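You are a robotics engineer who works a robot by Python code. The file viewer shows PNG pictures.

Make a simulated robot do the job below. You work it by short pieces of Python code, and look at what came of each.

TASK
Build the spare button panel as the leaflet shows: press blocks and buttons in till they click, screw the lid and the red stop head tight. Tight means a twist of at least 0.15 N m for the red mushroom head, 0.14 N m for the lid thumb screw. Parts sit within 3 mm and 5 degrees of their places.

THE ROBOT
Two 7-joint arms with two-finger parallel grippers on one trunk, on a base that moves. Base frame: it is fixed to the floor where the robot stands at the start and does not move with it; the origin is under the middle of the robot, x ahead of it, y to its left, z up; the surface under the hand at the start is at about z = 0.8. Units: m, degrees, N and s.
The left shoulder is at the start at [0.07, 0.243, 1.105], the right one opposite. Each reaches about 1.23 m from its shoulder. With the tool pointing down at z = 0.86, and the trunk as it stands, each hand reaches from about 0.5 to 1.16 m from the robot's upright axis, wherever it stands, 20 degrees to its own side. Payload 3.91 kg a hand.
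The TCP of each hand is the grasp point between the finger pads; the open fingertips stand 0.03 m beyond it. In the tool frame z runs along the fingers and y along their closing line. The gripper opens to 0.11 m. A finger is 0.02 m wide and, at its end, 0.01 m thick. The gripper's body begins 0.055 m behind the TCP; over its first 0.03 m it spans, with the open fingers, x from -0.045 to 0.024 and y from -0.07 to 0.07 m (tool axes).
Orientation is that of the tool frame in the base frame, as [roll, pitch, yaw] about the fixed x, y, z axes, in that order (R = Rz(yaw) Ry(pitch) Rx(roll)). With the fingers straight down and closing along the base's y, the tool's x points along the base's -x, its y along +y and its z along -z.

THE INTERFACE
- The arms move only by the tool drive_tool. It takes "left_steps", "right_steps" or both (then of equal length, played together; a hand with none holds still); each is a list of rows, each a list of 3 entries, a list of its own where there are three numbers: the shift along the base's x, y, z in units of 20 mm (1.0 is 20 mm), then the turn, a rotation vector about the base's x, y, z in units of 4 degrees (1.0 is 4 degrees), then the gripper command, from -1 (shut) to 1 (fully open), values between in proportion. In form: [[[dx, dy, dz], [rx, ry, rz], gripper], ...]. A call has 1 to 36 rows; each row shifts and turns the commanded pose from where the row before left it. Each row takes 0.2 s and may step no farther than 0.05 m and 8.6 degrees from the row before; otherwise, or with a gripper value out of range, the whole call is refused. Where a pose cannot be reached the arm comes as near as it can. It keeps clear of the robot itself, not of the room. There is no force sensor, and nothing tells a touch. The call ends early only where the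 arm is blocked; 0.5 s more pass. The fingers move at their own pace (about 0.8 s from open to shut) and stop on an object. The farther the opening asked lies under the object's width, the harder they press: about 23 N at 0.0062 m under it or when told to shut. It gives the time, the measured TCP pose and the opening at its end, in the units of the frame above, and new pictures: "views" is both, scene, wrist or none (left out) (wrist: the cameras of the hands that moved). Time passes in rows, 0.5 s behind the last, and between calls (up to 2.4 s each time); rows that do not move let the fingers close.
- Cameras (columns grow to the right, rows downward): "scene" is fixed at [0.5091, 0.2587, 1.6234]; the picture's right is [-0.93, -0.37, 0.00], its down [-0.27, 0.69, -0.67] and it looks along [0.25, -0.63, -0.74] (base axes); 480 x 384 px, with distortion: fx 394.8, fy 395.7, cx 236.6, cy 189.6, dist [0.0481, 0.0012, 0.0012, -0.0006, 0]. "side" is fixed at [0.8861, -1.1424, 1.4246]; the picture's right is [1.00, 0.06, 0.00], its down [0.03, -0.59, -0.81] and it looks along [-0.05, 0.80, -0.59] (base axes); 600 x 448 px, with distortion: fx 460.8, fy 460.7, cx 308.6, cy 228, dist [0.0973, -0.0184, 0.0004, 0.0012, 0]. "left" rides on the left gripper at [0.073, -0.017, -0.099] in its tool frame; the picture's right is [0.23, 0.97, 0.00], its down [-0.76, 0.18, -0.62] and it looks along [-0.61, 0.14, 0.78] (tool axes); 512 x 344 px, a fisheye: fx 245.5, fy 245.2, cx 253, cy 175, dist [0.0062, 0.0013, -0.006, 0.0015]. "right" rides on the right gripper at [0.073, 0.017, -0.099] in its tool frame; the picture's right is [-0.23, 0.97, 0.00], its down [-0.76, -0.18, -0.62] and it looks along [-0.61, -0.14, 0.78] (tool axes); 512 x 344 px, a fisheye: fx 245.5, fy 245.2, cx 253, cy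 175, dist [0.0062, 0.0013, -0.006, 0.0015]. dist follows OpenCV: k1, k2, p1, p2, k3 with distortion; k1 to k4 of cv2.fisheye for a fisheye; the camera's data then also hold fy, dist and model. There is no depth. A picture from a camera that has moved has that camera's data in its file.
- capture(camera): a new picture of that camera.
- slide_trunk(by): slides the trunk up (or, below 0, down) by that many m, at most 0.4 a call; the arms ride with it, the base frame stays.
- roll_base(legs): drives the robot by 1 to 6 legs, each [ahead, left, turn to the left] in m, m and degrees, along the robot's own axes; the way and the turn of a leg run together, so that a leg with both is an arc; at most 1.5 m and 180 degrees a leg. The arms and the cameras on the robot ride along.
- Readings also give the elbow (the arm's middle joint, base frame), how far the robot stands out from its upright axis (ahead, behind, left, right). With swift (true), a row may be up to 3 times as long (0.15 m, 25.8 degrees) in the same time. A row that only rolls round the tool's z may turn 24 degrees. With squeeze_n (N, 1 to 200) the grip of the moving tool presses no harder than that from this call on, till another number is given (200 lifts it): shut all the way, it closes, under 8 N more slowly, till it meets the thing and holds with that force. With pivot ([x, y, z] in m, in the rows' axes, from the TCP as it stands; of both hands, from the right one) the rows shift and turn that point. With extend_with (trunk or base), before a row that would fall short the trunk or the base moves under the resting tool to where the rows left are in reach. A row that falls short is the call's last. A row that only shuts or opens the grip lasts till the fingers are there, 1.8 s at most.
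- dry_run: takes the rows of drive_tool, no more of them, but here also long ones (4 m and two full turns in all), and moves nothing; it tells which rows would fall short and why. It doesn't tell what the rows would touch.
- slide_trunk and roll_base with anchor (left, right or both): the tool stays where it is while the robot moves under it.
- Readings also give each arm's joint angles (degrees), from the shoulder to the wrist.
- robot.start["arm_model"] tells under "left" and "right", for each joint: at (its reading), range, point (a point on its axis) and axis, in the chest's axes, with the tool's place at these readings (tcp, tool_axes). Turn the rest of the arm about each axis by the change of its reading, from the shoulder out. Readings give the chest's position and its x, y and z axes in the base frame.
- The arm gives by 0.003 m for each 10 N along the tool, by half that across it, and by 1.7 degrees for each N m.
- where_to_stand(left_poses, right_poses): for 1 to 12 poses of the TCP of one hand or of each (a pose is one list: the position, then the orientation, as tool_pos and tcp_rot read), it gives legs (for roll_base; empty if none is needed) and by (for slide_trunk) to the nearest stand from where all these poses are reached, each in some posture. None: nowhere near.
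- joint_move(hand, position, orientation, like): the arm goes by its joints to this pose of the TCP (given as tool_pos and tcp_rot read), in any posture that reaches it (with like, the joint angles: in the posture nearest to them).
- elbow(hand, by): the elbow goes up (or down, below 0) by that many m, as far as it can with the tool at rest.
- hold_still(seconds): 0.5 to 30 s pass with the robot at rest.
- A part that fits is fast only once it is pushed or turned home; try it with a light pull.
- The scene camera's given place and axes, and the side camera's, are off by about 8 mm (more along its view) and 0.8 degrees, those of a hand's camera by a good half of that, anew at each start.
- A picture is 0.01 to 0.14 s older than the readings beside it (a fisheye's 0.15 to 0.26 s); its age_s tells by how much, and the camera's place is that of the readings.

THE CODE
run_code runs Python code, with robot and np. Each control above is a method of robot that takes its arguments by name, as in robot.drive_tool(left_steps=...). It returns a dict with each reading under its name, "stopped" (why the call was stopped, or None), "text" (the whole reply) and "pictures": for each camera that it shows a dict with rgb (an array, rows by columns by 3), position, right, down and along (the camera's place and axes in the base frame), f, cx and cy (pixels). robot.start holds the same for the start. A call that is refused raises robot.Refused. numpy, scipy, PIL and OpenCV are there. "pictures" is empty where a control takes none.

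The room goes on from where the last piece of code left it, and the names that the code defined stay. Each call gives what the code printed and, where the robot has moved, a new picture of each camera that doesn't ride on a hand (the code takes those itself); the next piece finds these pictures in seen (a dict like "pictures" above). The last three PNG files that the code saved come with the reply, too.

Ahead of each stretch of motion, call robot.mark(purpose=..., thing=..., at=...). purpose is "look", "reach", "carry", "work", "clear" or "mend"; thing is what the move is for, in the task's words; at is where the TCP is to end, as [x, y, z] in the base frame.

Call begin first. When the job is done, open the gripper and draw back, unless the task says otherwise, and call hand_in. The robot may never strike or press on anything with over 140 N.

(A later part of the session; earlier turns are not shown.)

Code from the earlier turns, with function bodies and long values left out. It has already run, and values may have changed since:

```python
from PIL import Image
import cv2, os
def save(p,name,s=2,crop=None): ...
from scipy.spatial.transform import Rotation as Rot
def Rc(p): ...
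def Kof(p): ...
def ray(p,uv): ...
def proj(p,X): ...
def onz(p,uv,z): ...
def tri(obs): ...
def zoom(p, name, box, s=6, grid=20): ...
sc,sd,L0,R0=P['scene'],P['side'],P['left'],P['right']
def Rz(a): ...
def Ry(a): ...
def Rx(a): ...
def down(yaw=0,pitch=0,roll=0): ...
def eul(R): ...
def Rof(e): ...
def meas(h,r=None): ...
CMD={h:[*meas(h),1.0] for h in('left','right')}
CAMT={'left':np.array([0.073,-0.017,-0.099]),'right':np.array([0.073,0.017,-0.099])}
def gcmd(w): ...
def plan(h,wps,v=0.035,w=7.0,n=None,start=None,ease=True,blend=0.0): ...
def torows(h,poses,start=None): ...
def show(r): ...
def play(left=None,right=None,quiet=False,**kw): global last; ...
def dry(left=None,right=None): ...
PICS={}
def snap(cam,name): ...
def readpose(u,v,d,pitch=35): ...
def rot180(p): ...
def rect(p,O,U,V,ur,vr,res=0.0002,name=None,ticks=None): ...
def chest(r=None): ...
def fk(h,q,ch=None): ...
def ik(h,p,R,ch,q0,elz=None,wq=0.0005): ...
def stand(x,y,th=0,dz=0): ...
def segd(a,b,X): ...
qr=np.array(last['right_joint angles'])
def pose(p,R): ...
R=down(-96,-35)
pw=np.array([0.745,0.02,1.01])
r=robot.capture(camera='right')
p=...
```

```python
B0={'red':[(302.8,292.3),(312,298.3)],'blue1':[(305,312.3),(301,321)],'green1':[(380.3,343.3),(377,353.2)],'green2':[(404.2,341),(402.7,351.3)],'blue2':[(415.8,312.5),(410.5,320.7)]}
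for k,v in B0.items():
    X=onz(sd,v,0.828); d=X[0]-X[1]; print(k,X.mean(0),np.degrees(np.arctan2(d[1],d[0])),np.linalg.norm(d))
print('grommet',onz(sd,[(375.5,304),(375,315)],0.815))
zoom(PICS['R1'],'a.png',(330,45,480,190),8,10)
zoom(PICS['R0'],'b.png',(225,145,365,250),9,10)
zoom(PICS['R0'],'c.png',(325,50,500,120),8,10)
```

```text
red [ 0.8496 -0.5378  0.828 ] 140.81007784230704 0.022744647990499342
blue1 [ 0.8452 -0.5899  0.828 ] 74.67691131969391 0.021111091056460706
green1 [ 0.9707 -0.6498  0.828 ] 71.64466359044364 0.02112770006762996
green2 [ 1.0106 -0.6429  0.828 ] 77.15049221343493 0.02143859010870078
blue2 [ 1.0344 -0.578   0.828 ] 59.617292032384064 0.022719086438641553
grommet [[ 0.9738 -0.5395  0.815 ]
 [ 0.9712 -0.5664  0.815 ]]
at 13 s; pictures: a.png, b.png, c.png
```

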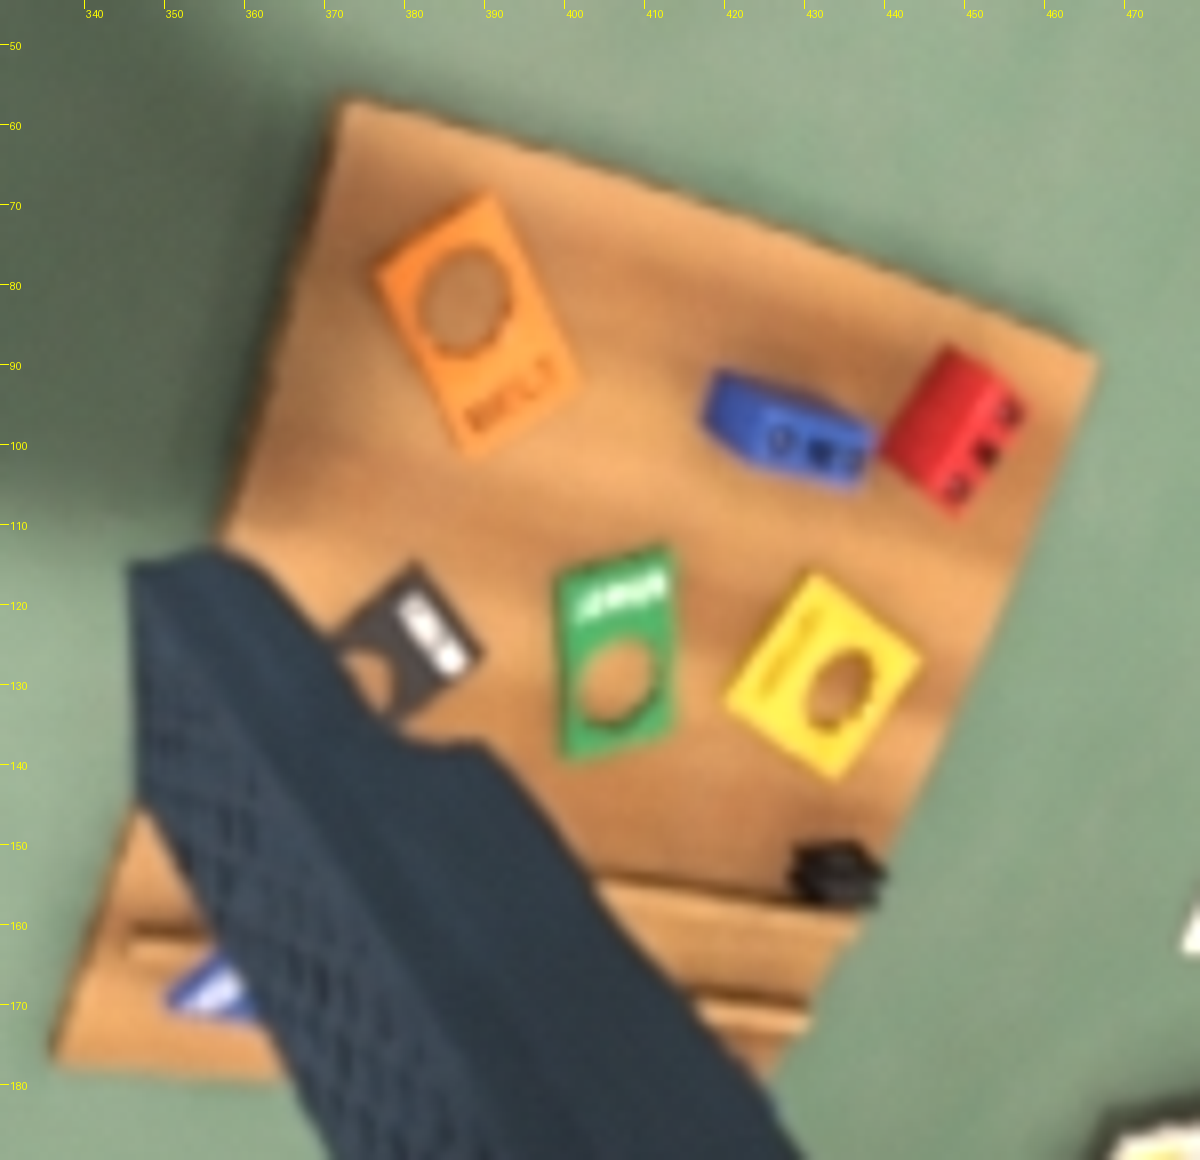

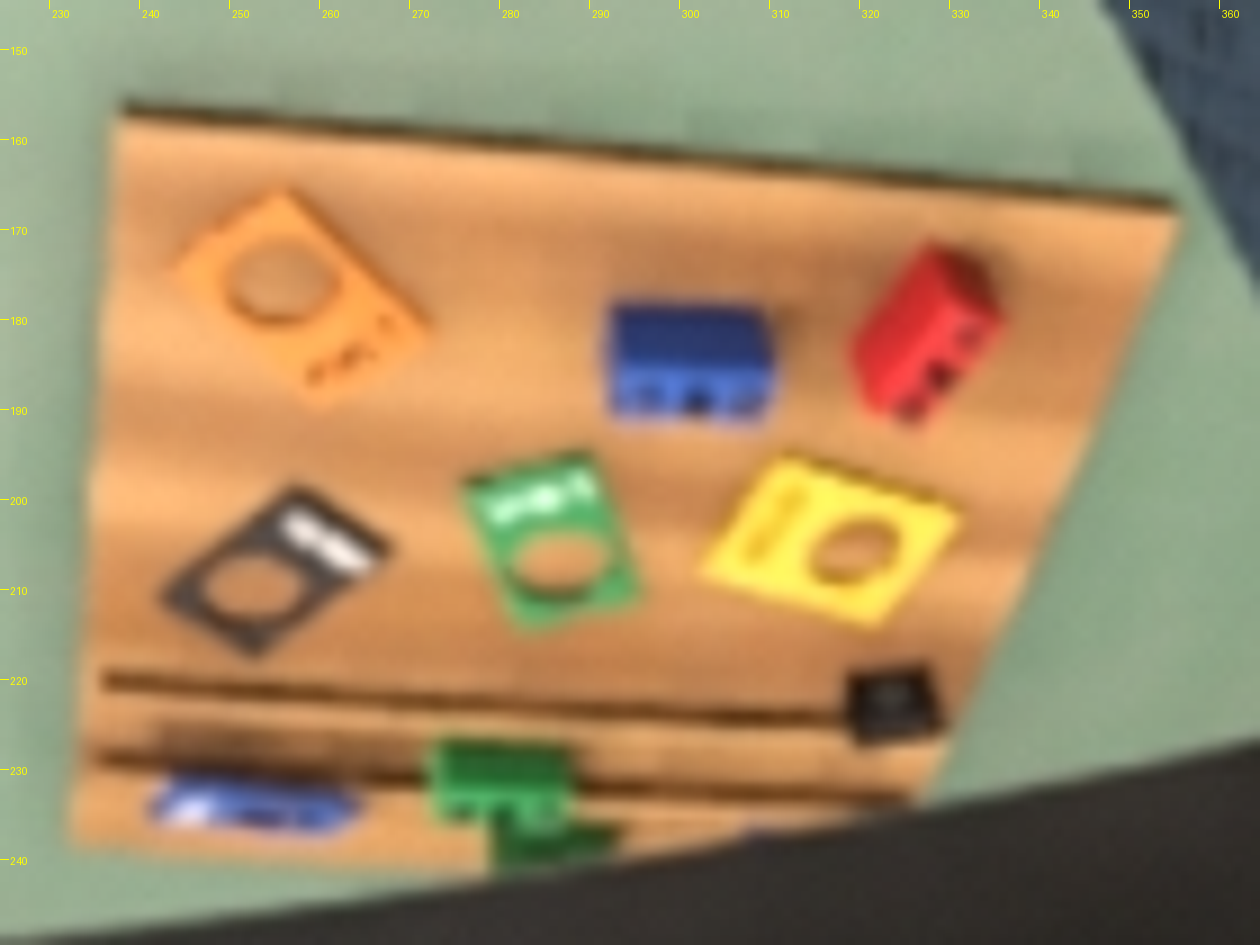

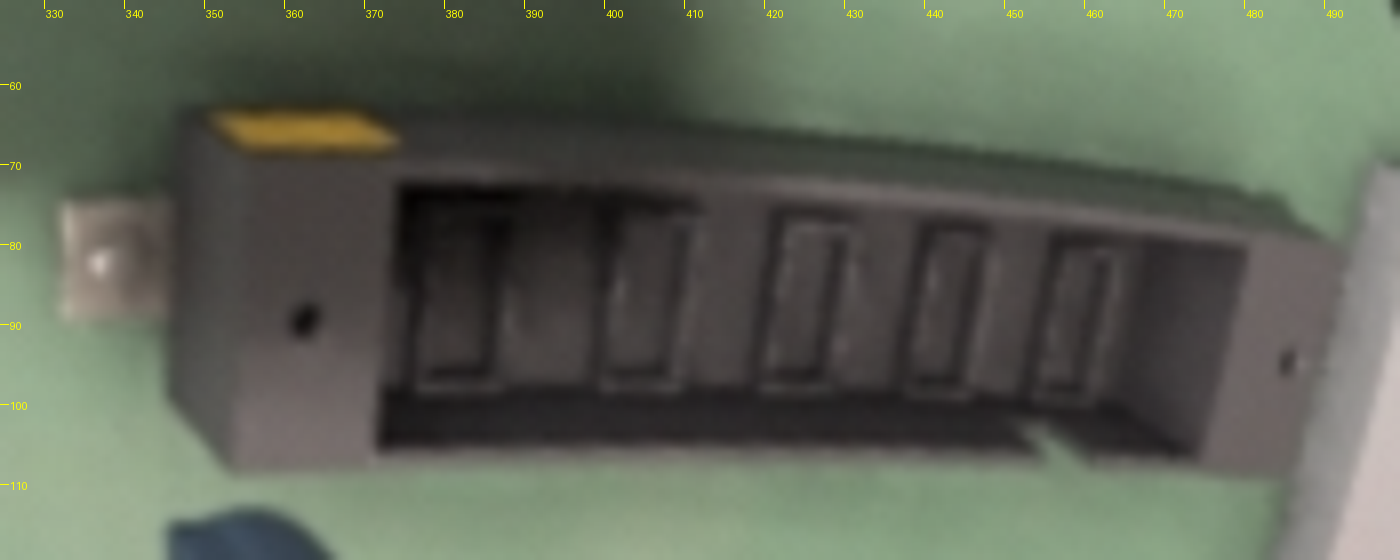

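```python
ph=np.array([0.845,-0.545,0.95]);Rh=down(-39)
q,e,a,pts=ik('right',ph,Rh,chest(),np.array([90,50,-90,105,-85,90,-90.]),1.2);print(q,e,a,pts[3])
robot.mark(purpose='reach',thing='red contact block',at=[0.85,-0.538,0.845])
r=robot.joint_move(hand='right',position=list(map(float,ph)),orientation=list(map(float,eul(Rh))),like=list(map(float,q))); last=r
CMD['right']=[ph,Rh,1.0]; show(r); print(r['text'])
p=snap('right','R2'); print(p['tR'].T@(p['position']-p['tp']),Rh.T@(p['position']-ph))
save(p,'a.png',3)
```

```text
[ 108.5307   57.4073 -108.2669  113.0306  -81.7432   83.867   -87.8144] 1.3716268144992202e-06 0.00018815568286133092 [ 0.5088 -0.9177  1.197 ]
t 18.1 stopped None
  left [0.7448 0.0186 1.0119] [-179.7, 0.1, 173.5] gap 0.1098 err mm [2.3 0.5 0.3] deg [0. 0. 0.] q [97.1, 61.3, -85.0, 126.6, -80.9, 96.4, -120.2]
  right [ 0.8452 -0.5445  0.9511] [179.7, 0.1, 141.1] gap 0.11 err mm [0.2 0.5 1.1] deg [ 0.2 -0.3  0.1] q [105.8, 58.3, -104.6, 113.5, -83.3, 85.3, -87.6]
time_s: 18.1
left_tool_pos: [0.7448, 0.0186, 1.0119]
left_tcp_rot: [-179.7, 0.1, 173.5]
left_finger_gap: 0.1098
left_joint angles: [97.1, 61.3, -85.0, 126.6, -80.9, 96.4, -120.2]
left_elbow: [0.5032, 0.4611, 1.1412]
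right_tool_pos: [0.8452, -0.5445, 0.9511]
right_tcp_rot: [179.7, 0.1, 141.1]
right_finger_gap: 0.11
right_joint angles: [105.8, 58.3, -104.6, 113.5, -83.3, 85.3, -87.6]
right_elbow: [0.5082, -0.9221, 1.1783]
trunk travel left (down, up): [-0.549, 0.391]
robot x, y, heading: [0.1394, -0.2361, -0.3]
stands out: [0.767, 0.27, 0.78, 0.773]
chest position: [0.1458, -0.2366, 1.1023]
chest axes: [[0.9999, -0.0071, -0.0084], [0.0071, 1.0, 0.0001], [0.0084, -0.0001, 1.0]]
[ 0.0737  0.0163 -0.0977] [ 0.0741  0.0162 -0.0988]
at 18 s; pictures: scene, side, a.png
```

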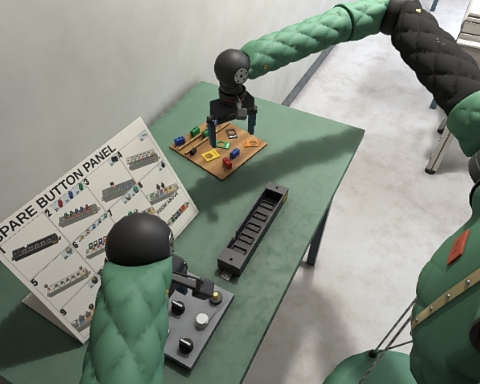

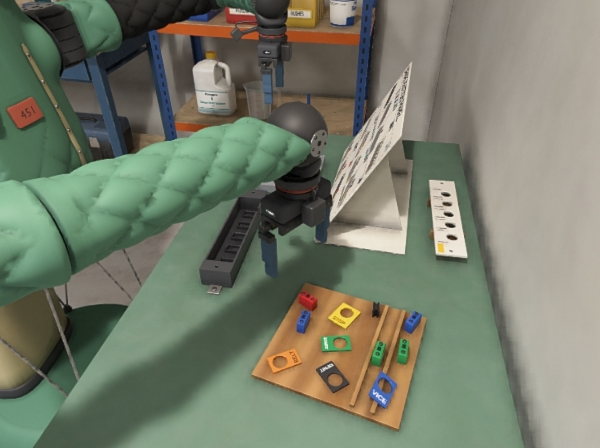

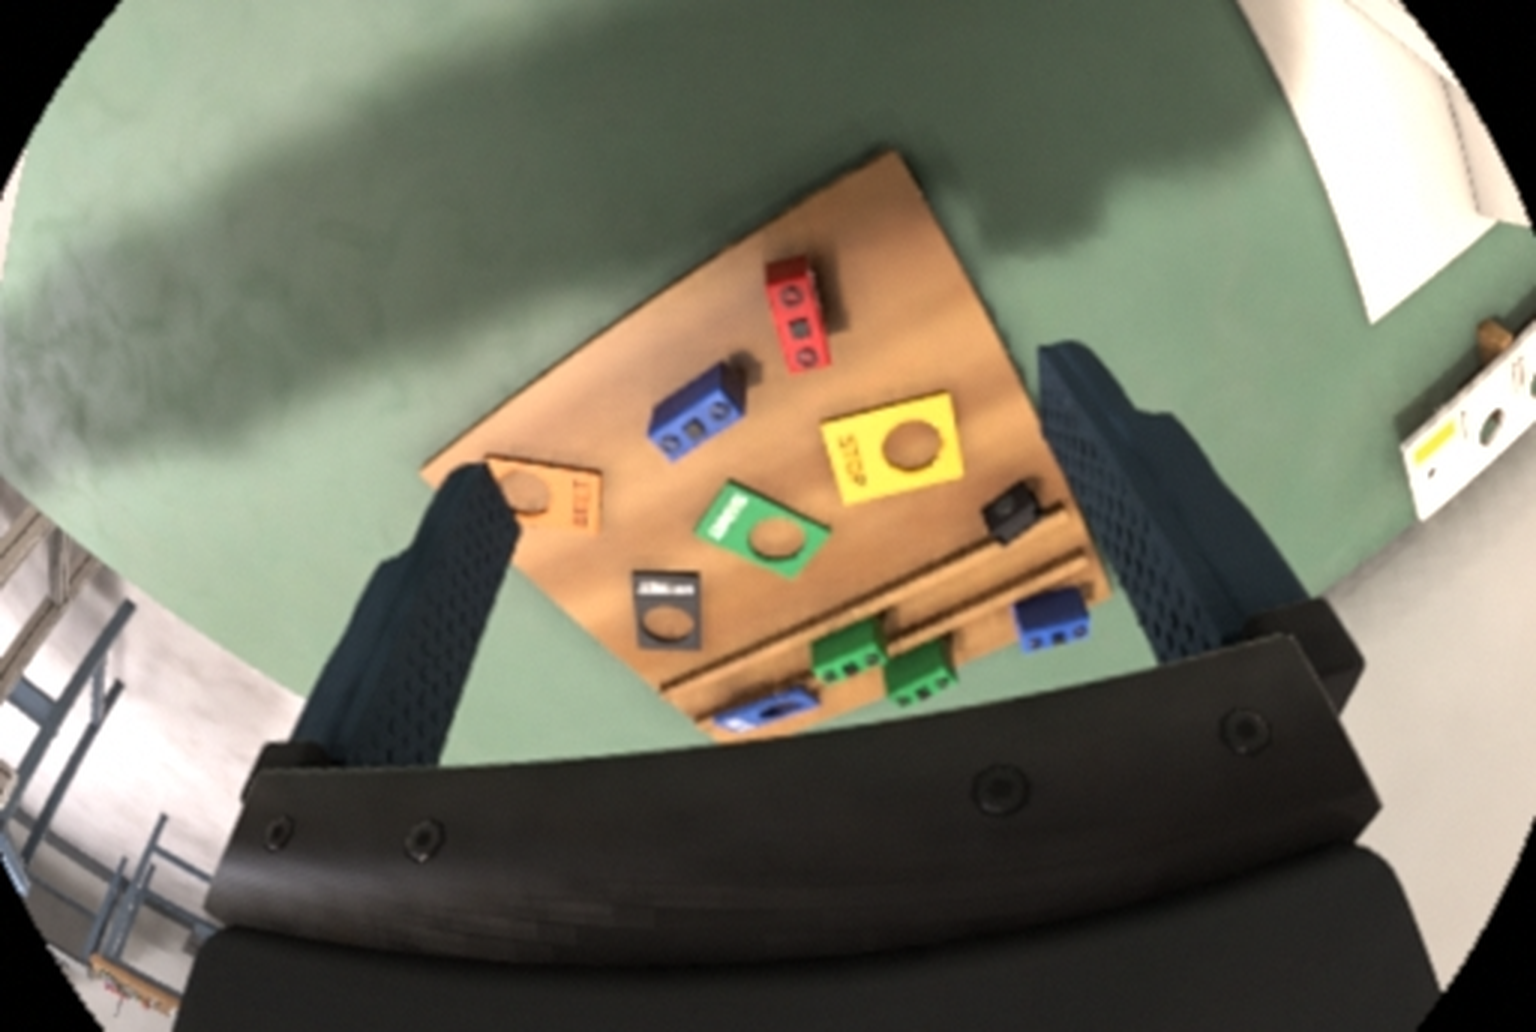

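```python
src=r'''
from scipy.ndimage import map_coordinates
from PIL import ImageDraw
NOMR={'left':Rot.from_euler('xyz',[-38.5,0,76.9],degrees=True).as_matrix(),'right':Rot.from_euler('xyz',[-38.5,0,103.1],degrees=True).as_matrix()}
def rv(v): return Rot.from_rotvec(np.radians(v)).as_matrix()
# V: all fitted values by key; PRI: priors (mean, sigma)
def addv(k,val,sig=None,mean=None):
    V[k]=float(val)
    if sig is not None: PRI[k]=(float(val if mean is None else mean),sig)
def g6(pre,VV): return np.array([VV.get(pre+s,0.) for s in('.x','.y','.z')]),np.array([VV.get(pre+s,0.) for s in('.a','.b','.c')])
def toolof(nm,VV=None):
    VV=V if VV is None else VV; p=PICS[nm]; h=p['cam']
    R=Rc(p)@NOMR[h].T; t=p['position']-R@CAMT[h]
    dt,dr=g6('P_'+nm,VV); return t+dt,rv(dr)@R
def cam(nm,VV=None,toolframe=False):
    VV=V if VV is None else VV; p=PICS[nm]; h=p['cam']; dt,dr=g6('C_'+h,VV)
    if h in NOMR:
        t,R=(np.zeros(3),np.eye(3)) if toolframe else toolof(nm,VV)
        pos=t+R@(CAMT[h]+dt); M=R@rv(dr)@NOMR[h]
    else: pos=p['position']+dt; M=rv(dr)@Rc(p)
    q=dict(p); q.update(position=pos,right=M[:,0],down=M[:,1],along=M[:,2]); return q
def regpic(nm,sp=0.0008,sa=0.1):
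    for s in 'xyz': addv('P_%s.%s'%(nm,s),0,sp)
    for s in 'abc': addv('P_%s.%s'%(nm,s),0,sa)
def seg(a,b,n=6,m=0.12):
    a=np.array(a,float);b=np.array(b,float);t=np.linspace(m,1-m,n)[:,None]
    return a+t*(b-a),np.tile((b-a)/np.linalg.norm(b-a),(n,1))
def circ(c,r,n=20,a0=0,a1=360):
    a=np.radians(np.linspace(a0,a1,n,endpoint=(a1-a0<360)));z=0*a
    return np.array(c,float)+r*np.c_[np.cos(a),np.sin(a),z],np.c_[-np.sin(a),np.cos(a),z]
def rectE(x0,x1,y0,y1,z,n=6,m=0.12):
    c=[(x0,y0,z),(x1,y0,z),(x1,y1,z),(x0,y1,z)]; return [seg(c[i],c[(i+1)%4],n,m) for i in range(4)]
def boxE(x0,x1,y0,y1,z0,z1,c,n=6,bottom=True):
    # visible edges of a box seen from c (local)
    vis=[c[1]<y0,c[0]>x1,c[1]>y1,c[0]<x0]; E=rectE(x0,x1,y0,y1,z1,n); B=rectE(x0,x1,y0,y1,z0,n)
    cs=[(x0,y0),(x1,y0),(x1,y1),(x0,y1)]
    if bottom: E+=[B[i] for i in range(4) if vis[i]]
    E+=[seg((*cs[i],z0),(*cs[i],z1),max(3,n//2),0.2) for i in range(4) if vis[i] or vis[i-1]]
    return E
def opose(o,VV=None):
    VV=V if VV is None else VV; t,e=g6(o,VV)
    zr=OBJ[o].get('zref')
    if zr: t=t+np.array([0,0,VV[zr]])
    return t,Rz(e[2])@Ry(e[1])@Rx(e[0])
def oedges(o,c0,VV):
    t,R=opose(o,VV); E=OBJ[o]['fn'](VV,c0)
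    return np.vstack([e[0] for e in E])@R.T+t,np.vstack([e[1] for e in E])@R.T
def gmask(nm,marg=3):
    p=PICS[nm]; m=np.zeros(p['rgb'].shape[:2],np.uint8)
    if p['cam'] not in NOMR: return m
    c=cam(nm,toolframe=True); g=p['gap']/2
    for s in(1,-1):
        for z0,z1,th in((0.031,-0.01,0.011),(-0.0,-0.06,0.022)):
            X=np.array([(x,s*y,z) for x in(-0.0105,0.0105) for y in(g,g+th) for z in np.linspace(z0,z1,5)])
            cv2.fillConvexPoly(m,cv2.convexHull(np.round(proj(c,X)).astype(np.int32)),1)
    pl=np.array([(0,250),(85,255),(150,254),(240,246),(330,233),(385,221),(440,198),(512,198),(512,344),(0,344)])
    if p['cam']=='left': pl=np.array([(0,170),(45,170),(45,184),(130,202),(250,225),(370,240),(460,244),(512,250),(512,344),(0,344)])
    cv2.fillPoly(m,[pl.astype(np.int32)],1)
    yy,xx=np.mgrid[:344,:512]; m[np.hypot(xx-253,yy-175)>265]=1
    return cv2.dilate(m,np.ones((2*marg+1,2*marg+1),np.uint8))
def lin(nm):
    p=PICS[nm]
    if 'lin' not in p:
        from scipy.ndimage import spline_filter
        a=np.asarray(p['rgb']).astype(float); p['lin']=[spline_filter(a[...,k],3) for k in range(3)]
    return p['lin']
def match(nm,o,w=3,thr=5,usemask=True):
    tf=OBJ[o].get('tool',False); c=cam(nm,toolframe=tf); t,R=opose(o); c0=R.T@(c['position']-t)
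    X,T=oedges(o,c0,V); uv=proj(c,X); d=proj(c,X+T*1e-4)-uv; d/=np.linalg.norm(d,axis=1)[:,None]+1e-12; n=np.c_[-d[:,1],d[:,0]]
    H,W=c['rgb'].shape[:2]; ok=(uv[:,0]>3)&(uv[:,0]<W-4)&(uv[:,1]>3)&(uv[:,1]<H-4)
    if usemask:
        m=gmask(nm,1 if tf else 3); ok[ok]&=m[np.round(uv[ok,1]).astype(int),np.round(uv[ok,0]).astype(int)]==0
    if 'excl' in PICS[nm]:
        for (a,b,cc,dd) in PICS[nm]['excl']: ok&=~((uv[:,0]>a)&(uv[:,0]<cc)&(uv[:,1]>b)&(uv[:,1]<dd))
    s=np.arange(-w-1,w+1.01,0.25); pr=0
    for k in(-1,0,1):
        Q=uv[:,None,:]+s[None,:,None]*n[:,None,:]+k*0.8*d[:,None,:]
        pr=pr+np.stack([map_coordinates(ch,[Q[...,1],Q[...,0]],order=3,prefilter=False,mode='nearest') for ch in lin(nm)],-1)/3
    G=np.linalg.norm(pr[:,4:]-pr[:,:-4],axis=2); s2=s[2:-2]
    pk=np.zeros_like(G); pk[:,1:-1]=G[:,1:-1]*(G[:,1:-1]>=G[:,:-2])*(G[:,1:-1]>=G[:,2:])
    sc_=pk*np.exp(-0.5*(s2/(0.7*w))**2); i=np.clip(sc_.argmax(1),1,len(s2)-2); r=np.arange(len(i))
    a,b,cc=G[r,i-1],G[r,i],G[r,i+1]; off=s2[i]+0.25*np.clip(0.5*(a-cc)/(a-2*b+cc-1e-9),-1,1)
    ok&=(pk[r,i]>thr)
    return dict(nm=nm,o=o,c0=c0,ok=ok,q=uv+off[:,None]*n,n=n,wt=np.minimum(1,b/(4*thr)),tf=tf)
def solve(free,M,pts=(),sig=0.4,verbose=False):
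    free=[k for k in free]
    keysets=[]
    def res1(m,VV):
        c=cam(m['nm'],VV,m['tf'])
        if 'uv' in m:
            t,R=opose(m['o'],VV); return ((proj(c,m['fn'](VV)@R.T+t)-m['uv'])/m['sig']).ravel()
        X,_=oedges(m['o'],m['c0'],VV); k=m['ok']
        return ((proj(c,X[k])-m['q'][k])*m['n'][k]).sum(1)*m['wt'][k]/sig
    AL=[m for m in M if m['ok'].any()]+list(pts)
    class Spy(dict):
        def __getitem__(s,k): s.u.add(k); return dict.__getitem__(s,k)
        def get(s,k,d=None): s.u.add(k); return dict.get(s,k,d)
    idx={k:i for i,k in enumerate(free)}
    for m in AL:
        S=Spy(V);S.u=set();res1(m,S);keysets.append([k for k in S.u if k in idx])
    for it in range(4):
        A=np.zeros((len(free),len(free)));b=np.zeros(len(free));rs=[]
        for m,ks in zip(AL,keysets):
            r=res1(m,V);rs.append(r);w=1/(1+(r/1.5)**2) if 'uv' not in m else 1/np.sqrt(1+(r/3)**2)
            if not ks: continue
            J=np.zeros((len(r),len(ks)))
            for j,k in enumerate(ks):
                e=1e-3 if k[-2:] in('.a','.b','.c') else 1e-6; v0=V[k];V[k]=v0+e;J[:,j]=(res1(m,V)-r)/e;V[k]=v0
            ii=[idx[k] for k in ks];A[np.ix_(ii,ii)]+=J.T@(J*w[:,None]);b[ii]-=J.T@(w*r)
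        for k,i in idx.items():
            mu,s=PRI.get(k,(V[k],5 if k[-2:] in('.a','.b','.c') else 0.01));A[i,i]+=1/s**2;b[i]+=(mu-V[k])/s**2
        dx=np.linalg.solve(A,b)
        for k,i in idx.items(): V[k]+=dx[i]
    sd_=np.sqrt(np.diag(np.linalg.inv(A)))
    for k,i in idx.items(): SD[k]=sd_[i]
    if verbose:
        for m,r in zip(AL,rs): print('   ',m['nm'],m['o'],len(r),'med px %.2f'%(np.median(np.abs(r))*sig))
def keys(*pre): return [k for k in V if any(k.startswith(p+'.') or k==p for p in pre)]
def fit(free,pairs,ws=(4,3,2,1.5),pts=(),verbose=False,thr=5,usemask=True):
    for i,w in enumerate(ws):
        M=[match(nm,o,w,thr,usemask) for nm,o in pairs]; solve(free,M,pts,verbose=verbose and i==len(ws)-1)
    return M
def pv(*pre):
    for p in pre:
        print(p,' '.join('%s=%.2f(%.2f)'%(k.split('.')[-1],V[k]*(1 if k[-2:] in('.a','.b','.c') else 1e3),SD.get(k,0)*(1 if k[-2:] in('.a','.b','.c') else 1e3)) for k in keys(p)))
def overlay(nm,objs,name,box=None,s=None,gain=1.0,gamma=1.0,extra=None):
    p=PICS[nm];U=[]
    for o in objs:
        c=cam(nm,toolframe=OBJ[o].get('tool',False));t,R=opose(o);X,_=oedges(o,R.T@(c['position']-t),V);U.append(proj(c,X))
    if extra is not None: U.append(proj(cam(nm),extra))
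    H,W=p['rgb'].shape[:2]
    if box is None:
        A=np.vstack(U);box=(int(max(0,A[:,0].min()-15)),int(max(0,A[:,1].min()-15)),int(min(W,A[:,0].max()+15)),int(min(H,A[:,1].max()+15)))
    s=s or min(1100/(box[2]-box[0]),800/(box[3]-box[1]))
    a=np.clip(255*(np.asarray(p['rgb'])/255.*gain)**gamma,0,255)
    zoom(a,name,box,s,10 if s>6 else 20);im=Image.open(name);d=ImageDraw.Draw(im)
    for j,u in enumerate(U):
        for x,y in u:
            x=(x-box[0]+.5)*s;y=(y-box[1]+.5)*s;d.ellipse([x-1.3,y-1.3,x+1.3,y+1.3],fill=[(0,255,255),(255,0,255),(255,255,255)][j%3])
    im.save(name)
def addobj(o,fn,x,y,z,yaw,zref=None,tool=False,tilt=False):
    OBJ[o]=dict(fn=fn,zref=zref,tool=tool)
    addv(o+'.x',x);addv(o+'.y',y);addv(o+'.c',yaw)
    if z is not None: addv(o+'.z',z)
    if tilt: addv(o+'.a',0);addv(o+'.b',0)
def pobs(nm,o,fn,uv,sig=0.7): return dict(nm=nm,o=o,fn=fn,uv=np.array(uv,float),sig=sig,tf=OBJ[o].get('tool',False))
'''
V={};PRI={};SD={};OBJ={}
exec(src)
for h in('left','right'):
    for s in 'xyz': addv('C_%s.%s'%(h,s),0,0.003)
    for s in 'abc': addv('C_%s.%s'%(h,s),0,0.35)
for h in('scene','side'):
    for s in 'xyz': addv('C_%s.%s'%(h,s),0,0.008)
    for s in 'abc': addv('C_%s.%s'%(h,s),0,0.7)
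for nm in('L0','LA','LB','L1','L2','R0','R1','R2'): regpic(nm)
F=np.array([(0.01,-0.055,0.03),(-0.01,-0.055,0.03),(0.01,0.055,0.03),(-0.01,0.055,0.03)])
print(proj(cam('R2',toolframe=True),F));print(proj(cam('L2',toolframe=True),F))
zoom(np.clip(255*(PICS['R1']['rgb']/255.)**0.6,0,255),'a.png',(80,140,200,270),8,10)
zoom(np.clip(255*(PICS['R0']['rgb']/255.)**0.6,0,255),'b.png',(330,100,460,230),8,10)
zoom(PICS['R2'],'c.png',(130,40,380,250),5,10)
```

```text
[[165.4955 144.4651]
 [177.417  168.7226]
 [340.8156 108.268 ]
 [342.0929 137.0958]]
[[165.1844 108.268 ]
 [163.9071 137.0958]
 [340.5045 144.4651]
 [328.583  168.7226]]
at 18 s; pictures: a.png, b.png, c.png
```

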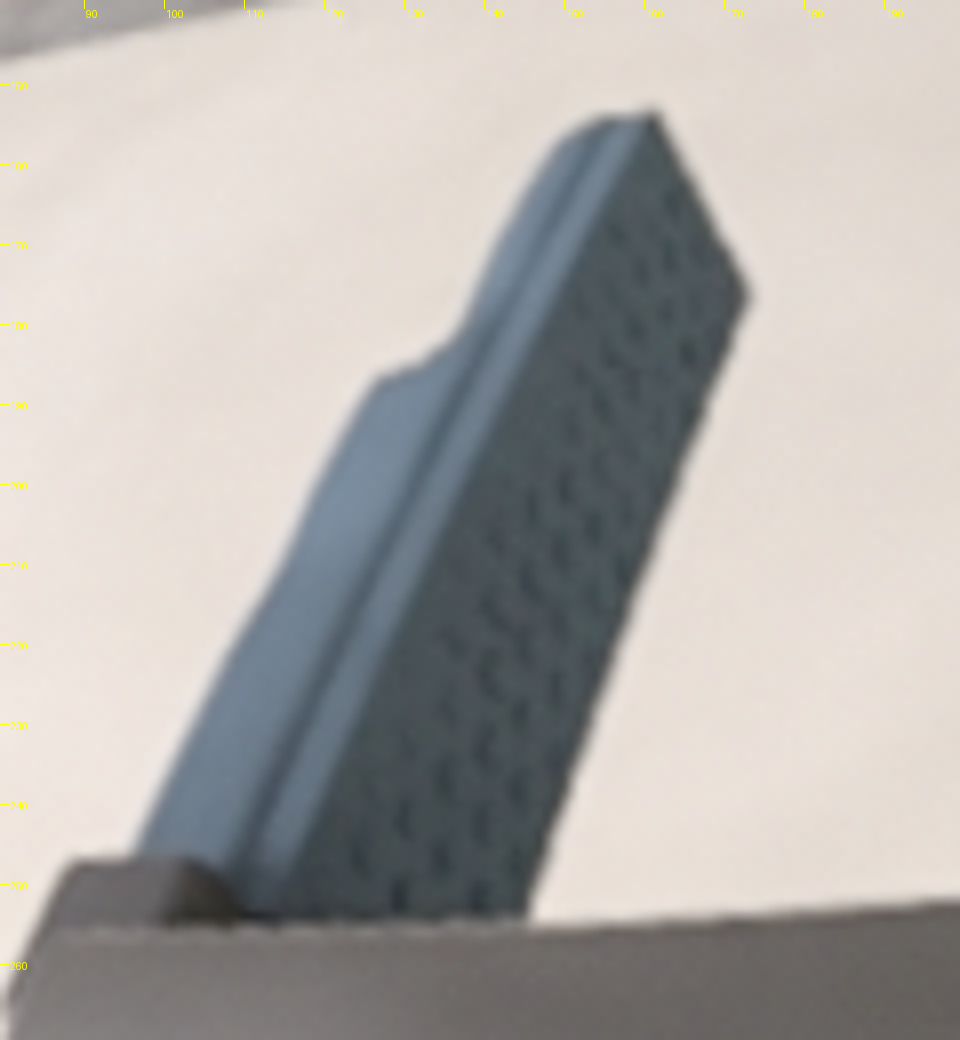

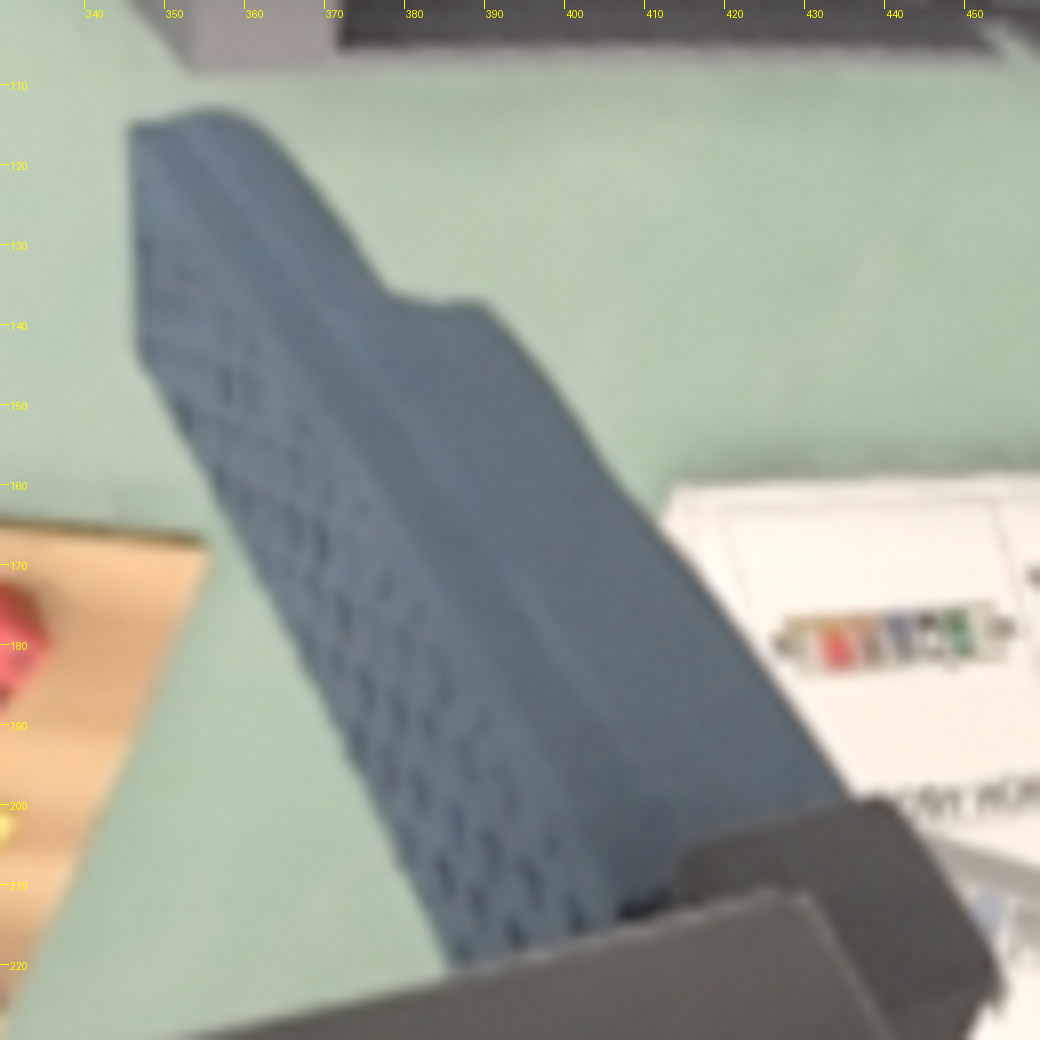

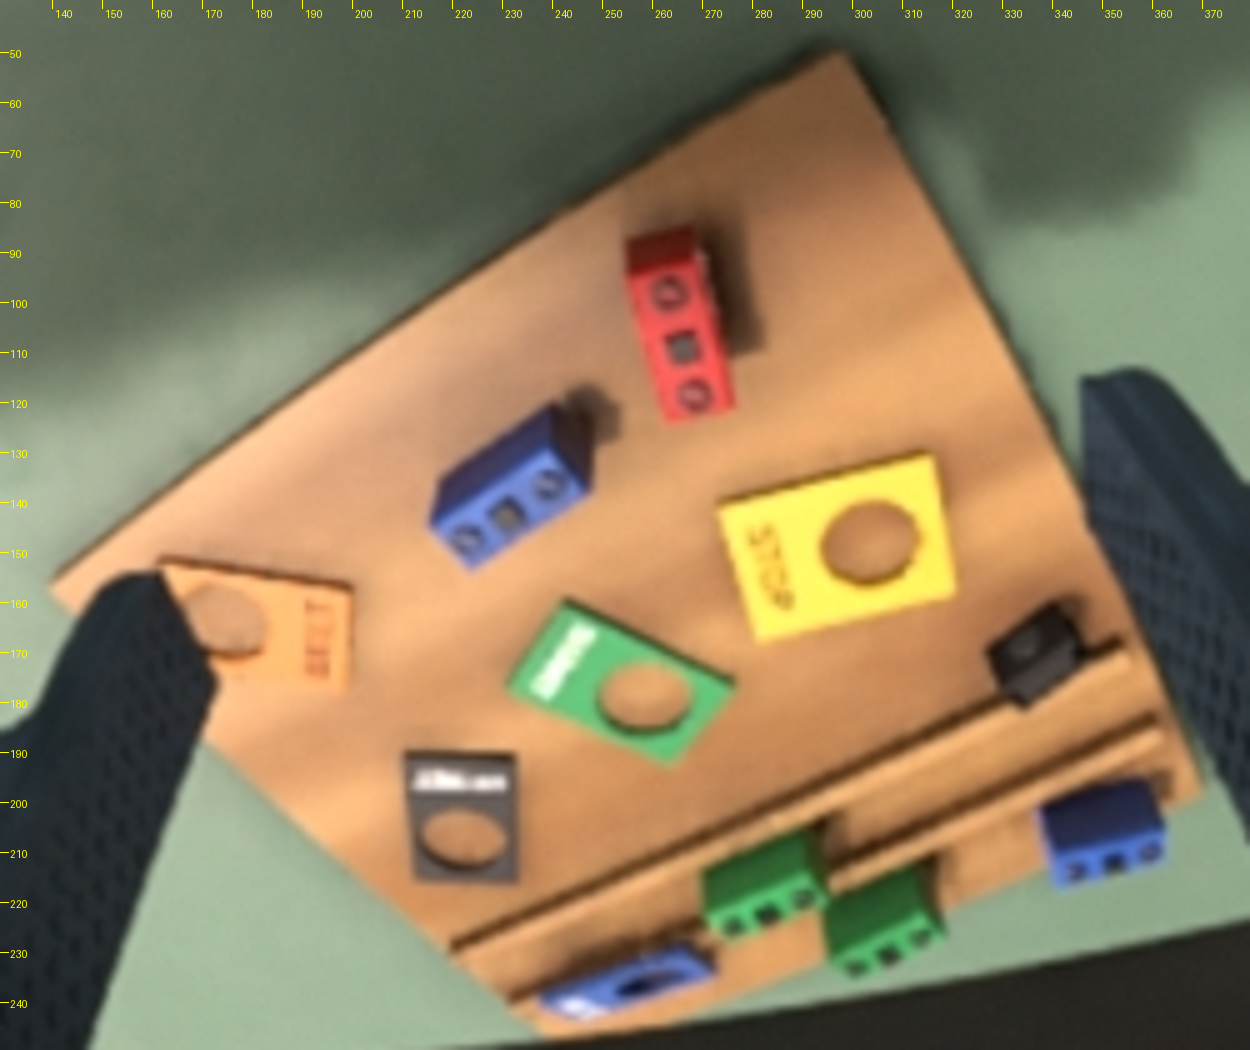

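```python
def G(nm,g=0.7): return np.clip(255*(PICS[nm]['rgb']/255.)**g,0,255)
zoom(G('L2'),'a.png',(0,0,290,170),5,10)
zoom(G('sc0'),'b.png',(110,170,300,375),6,10)
zoom(G('sd0'),'c.png',(190,135,335,300),7,10)
```

```text
at 18 s; pictures: a.png, b.png, c.png
```

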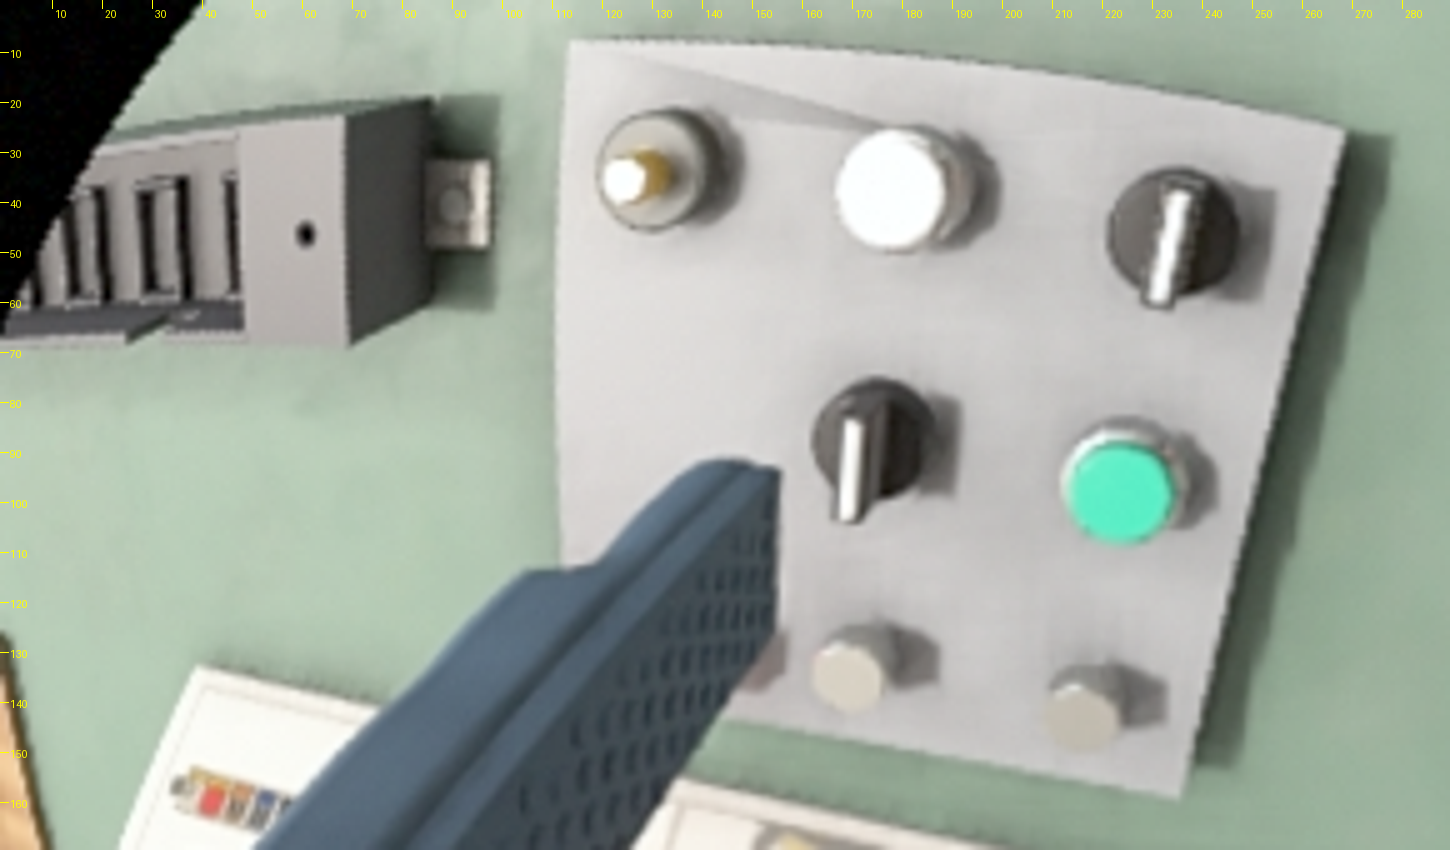

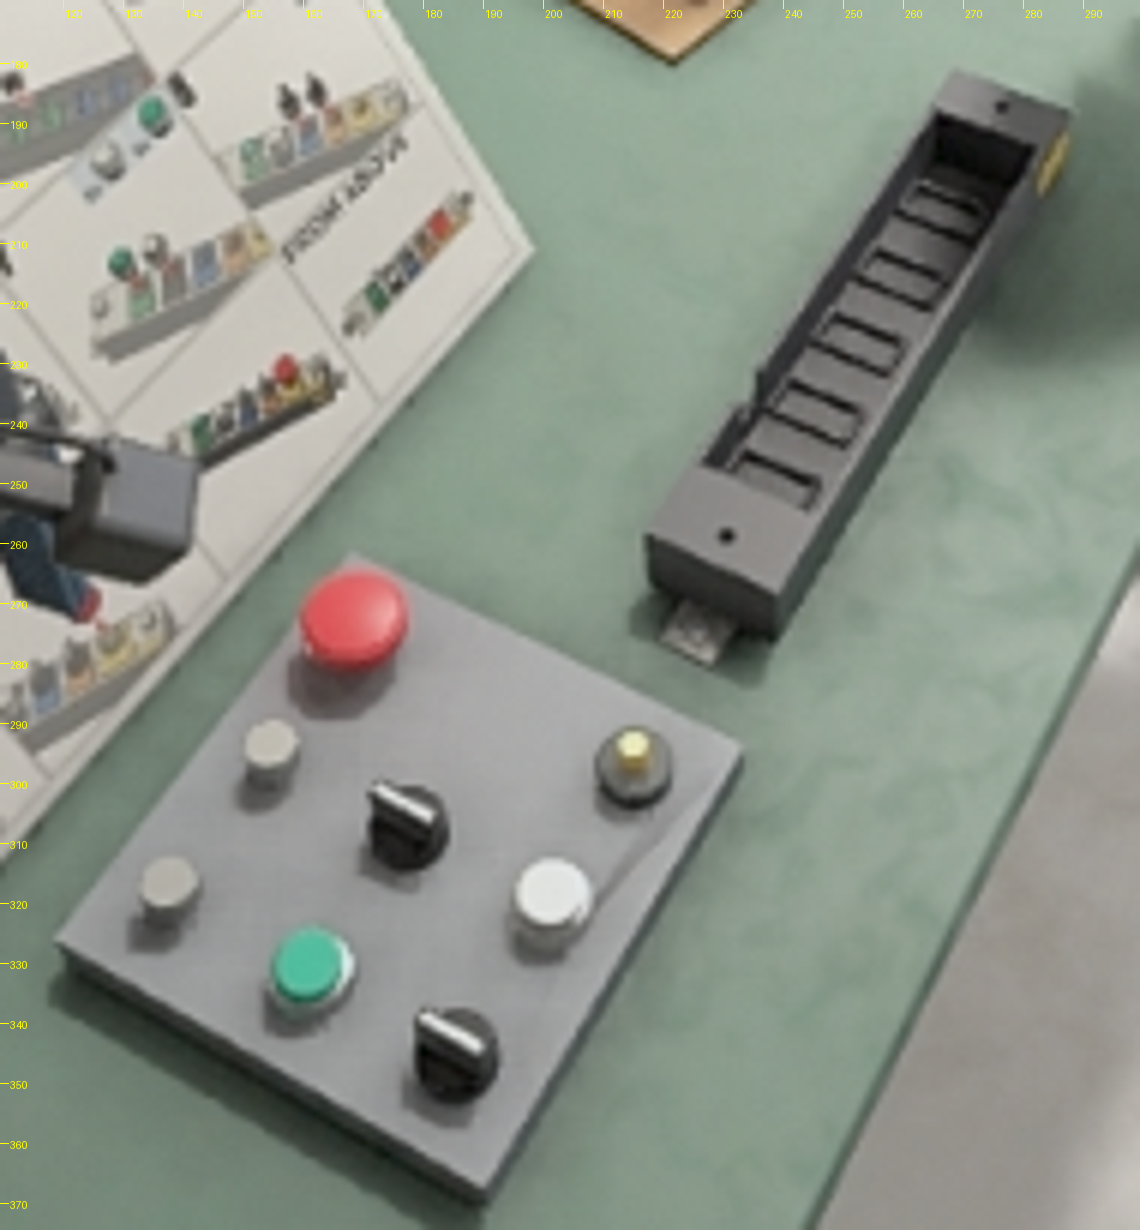

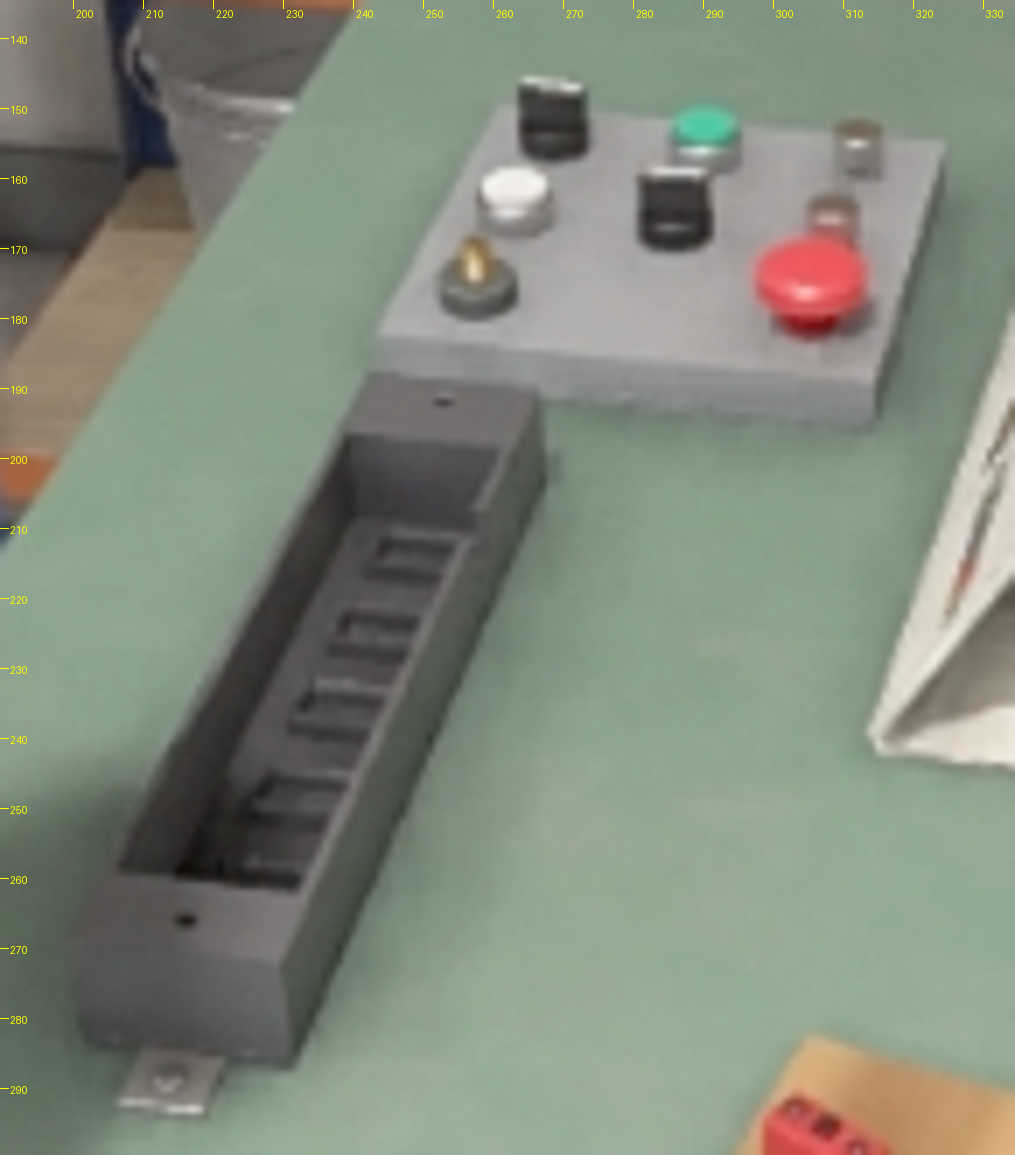

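```python
zoom(G('LA',0.6),'a.png',(320,120,440,250),7,10)
zoom(G('L0',0.7),'b.png',(20,0,260,210),5,10)
zoom(G('R0',0.7),'c.png',(400,60,512,170),8,10)
```

```text
at 18 s; pictures: a.png, b.png, c.png
```

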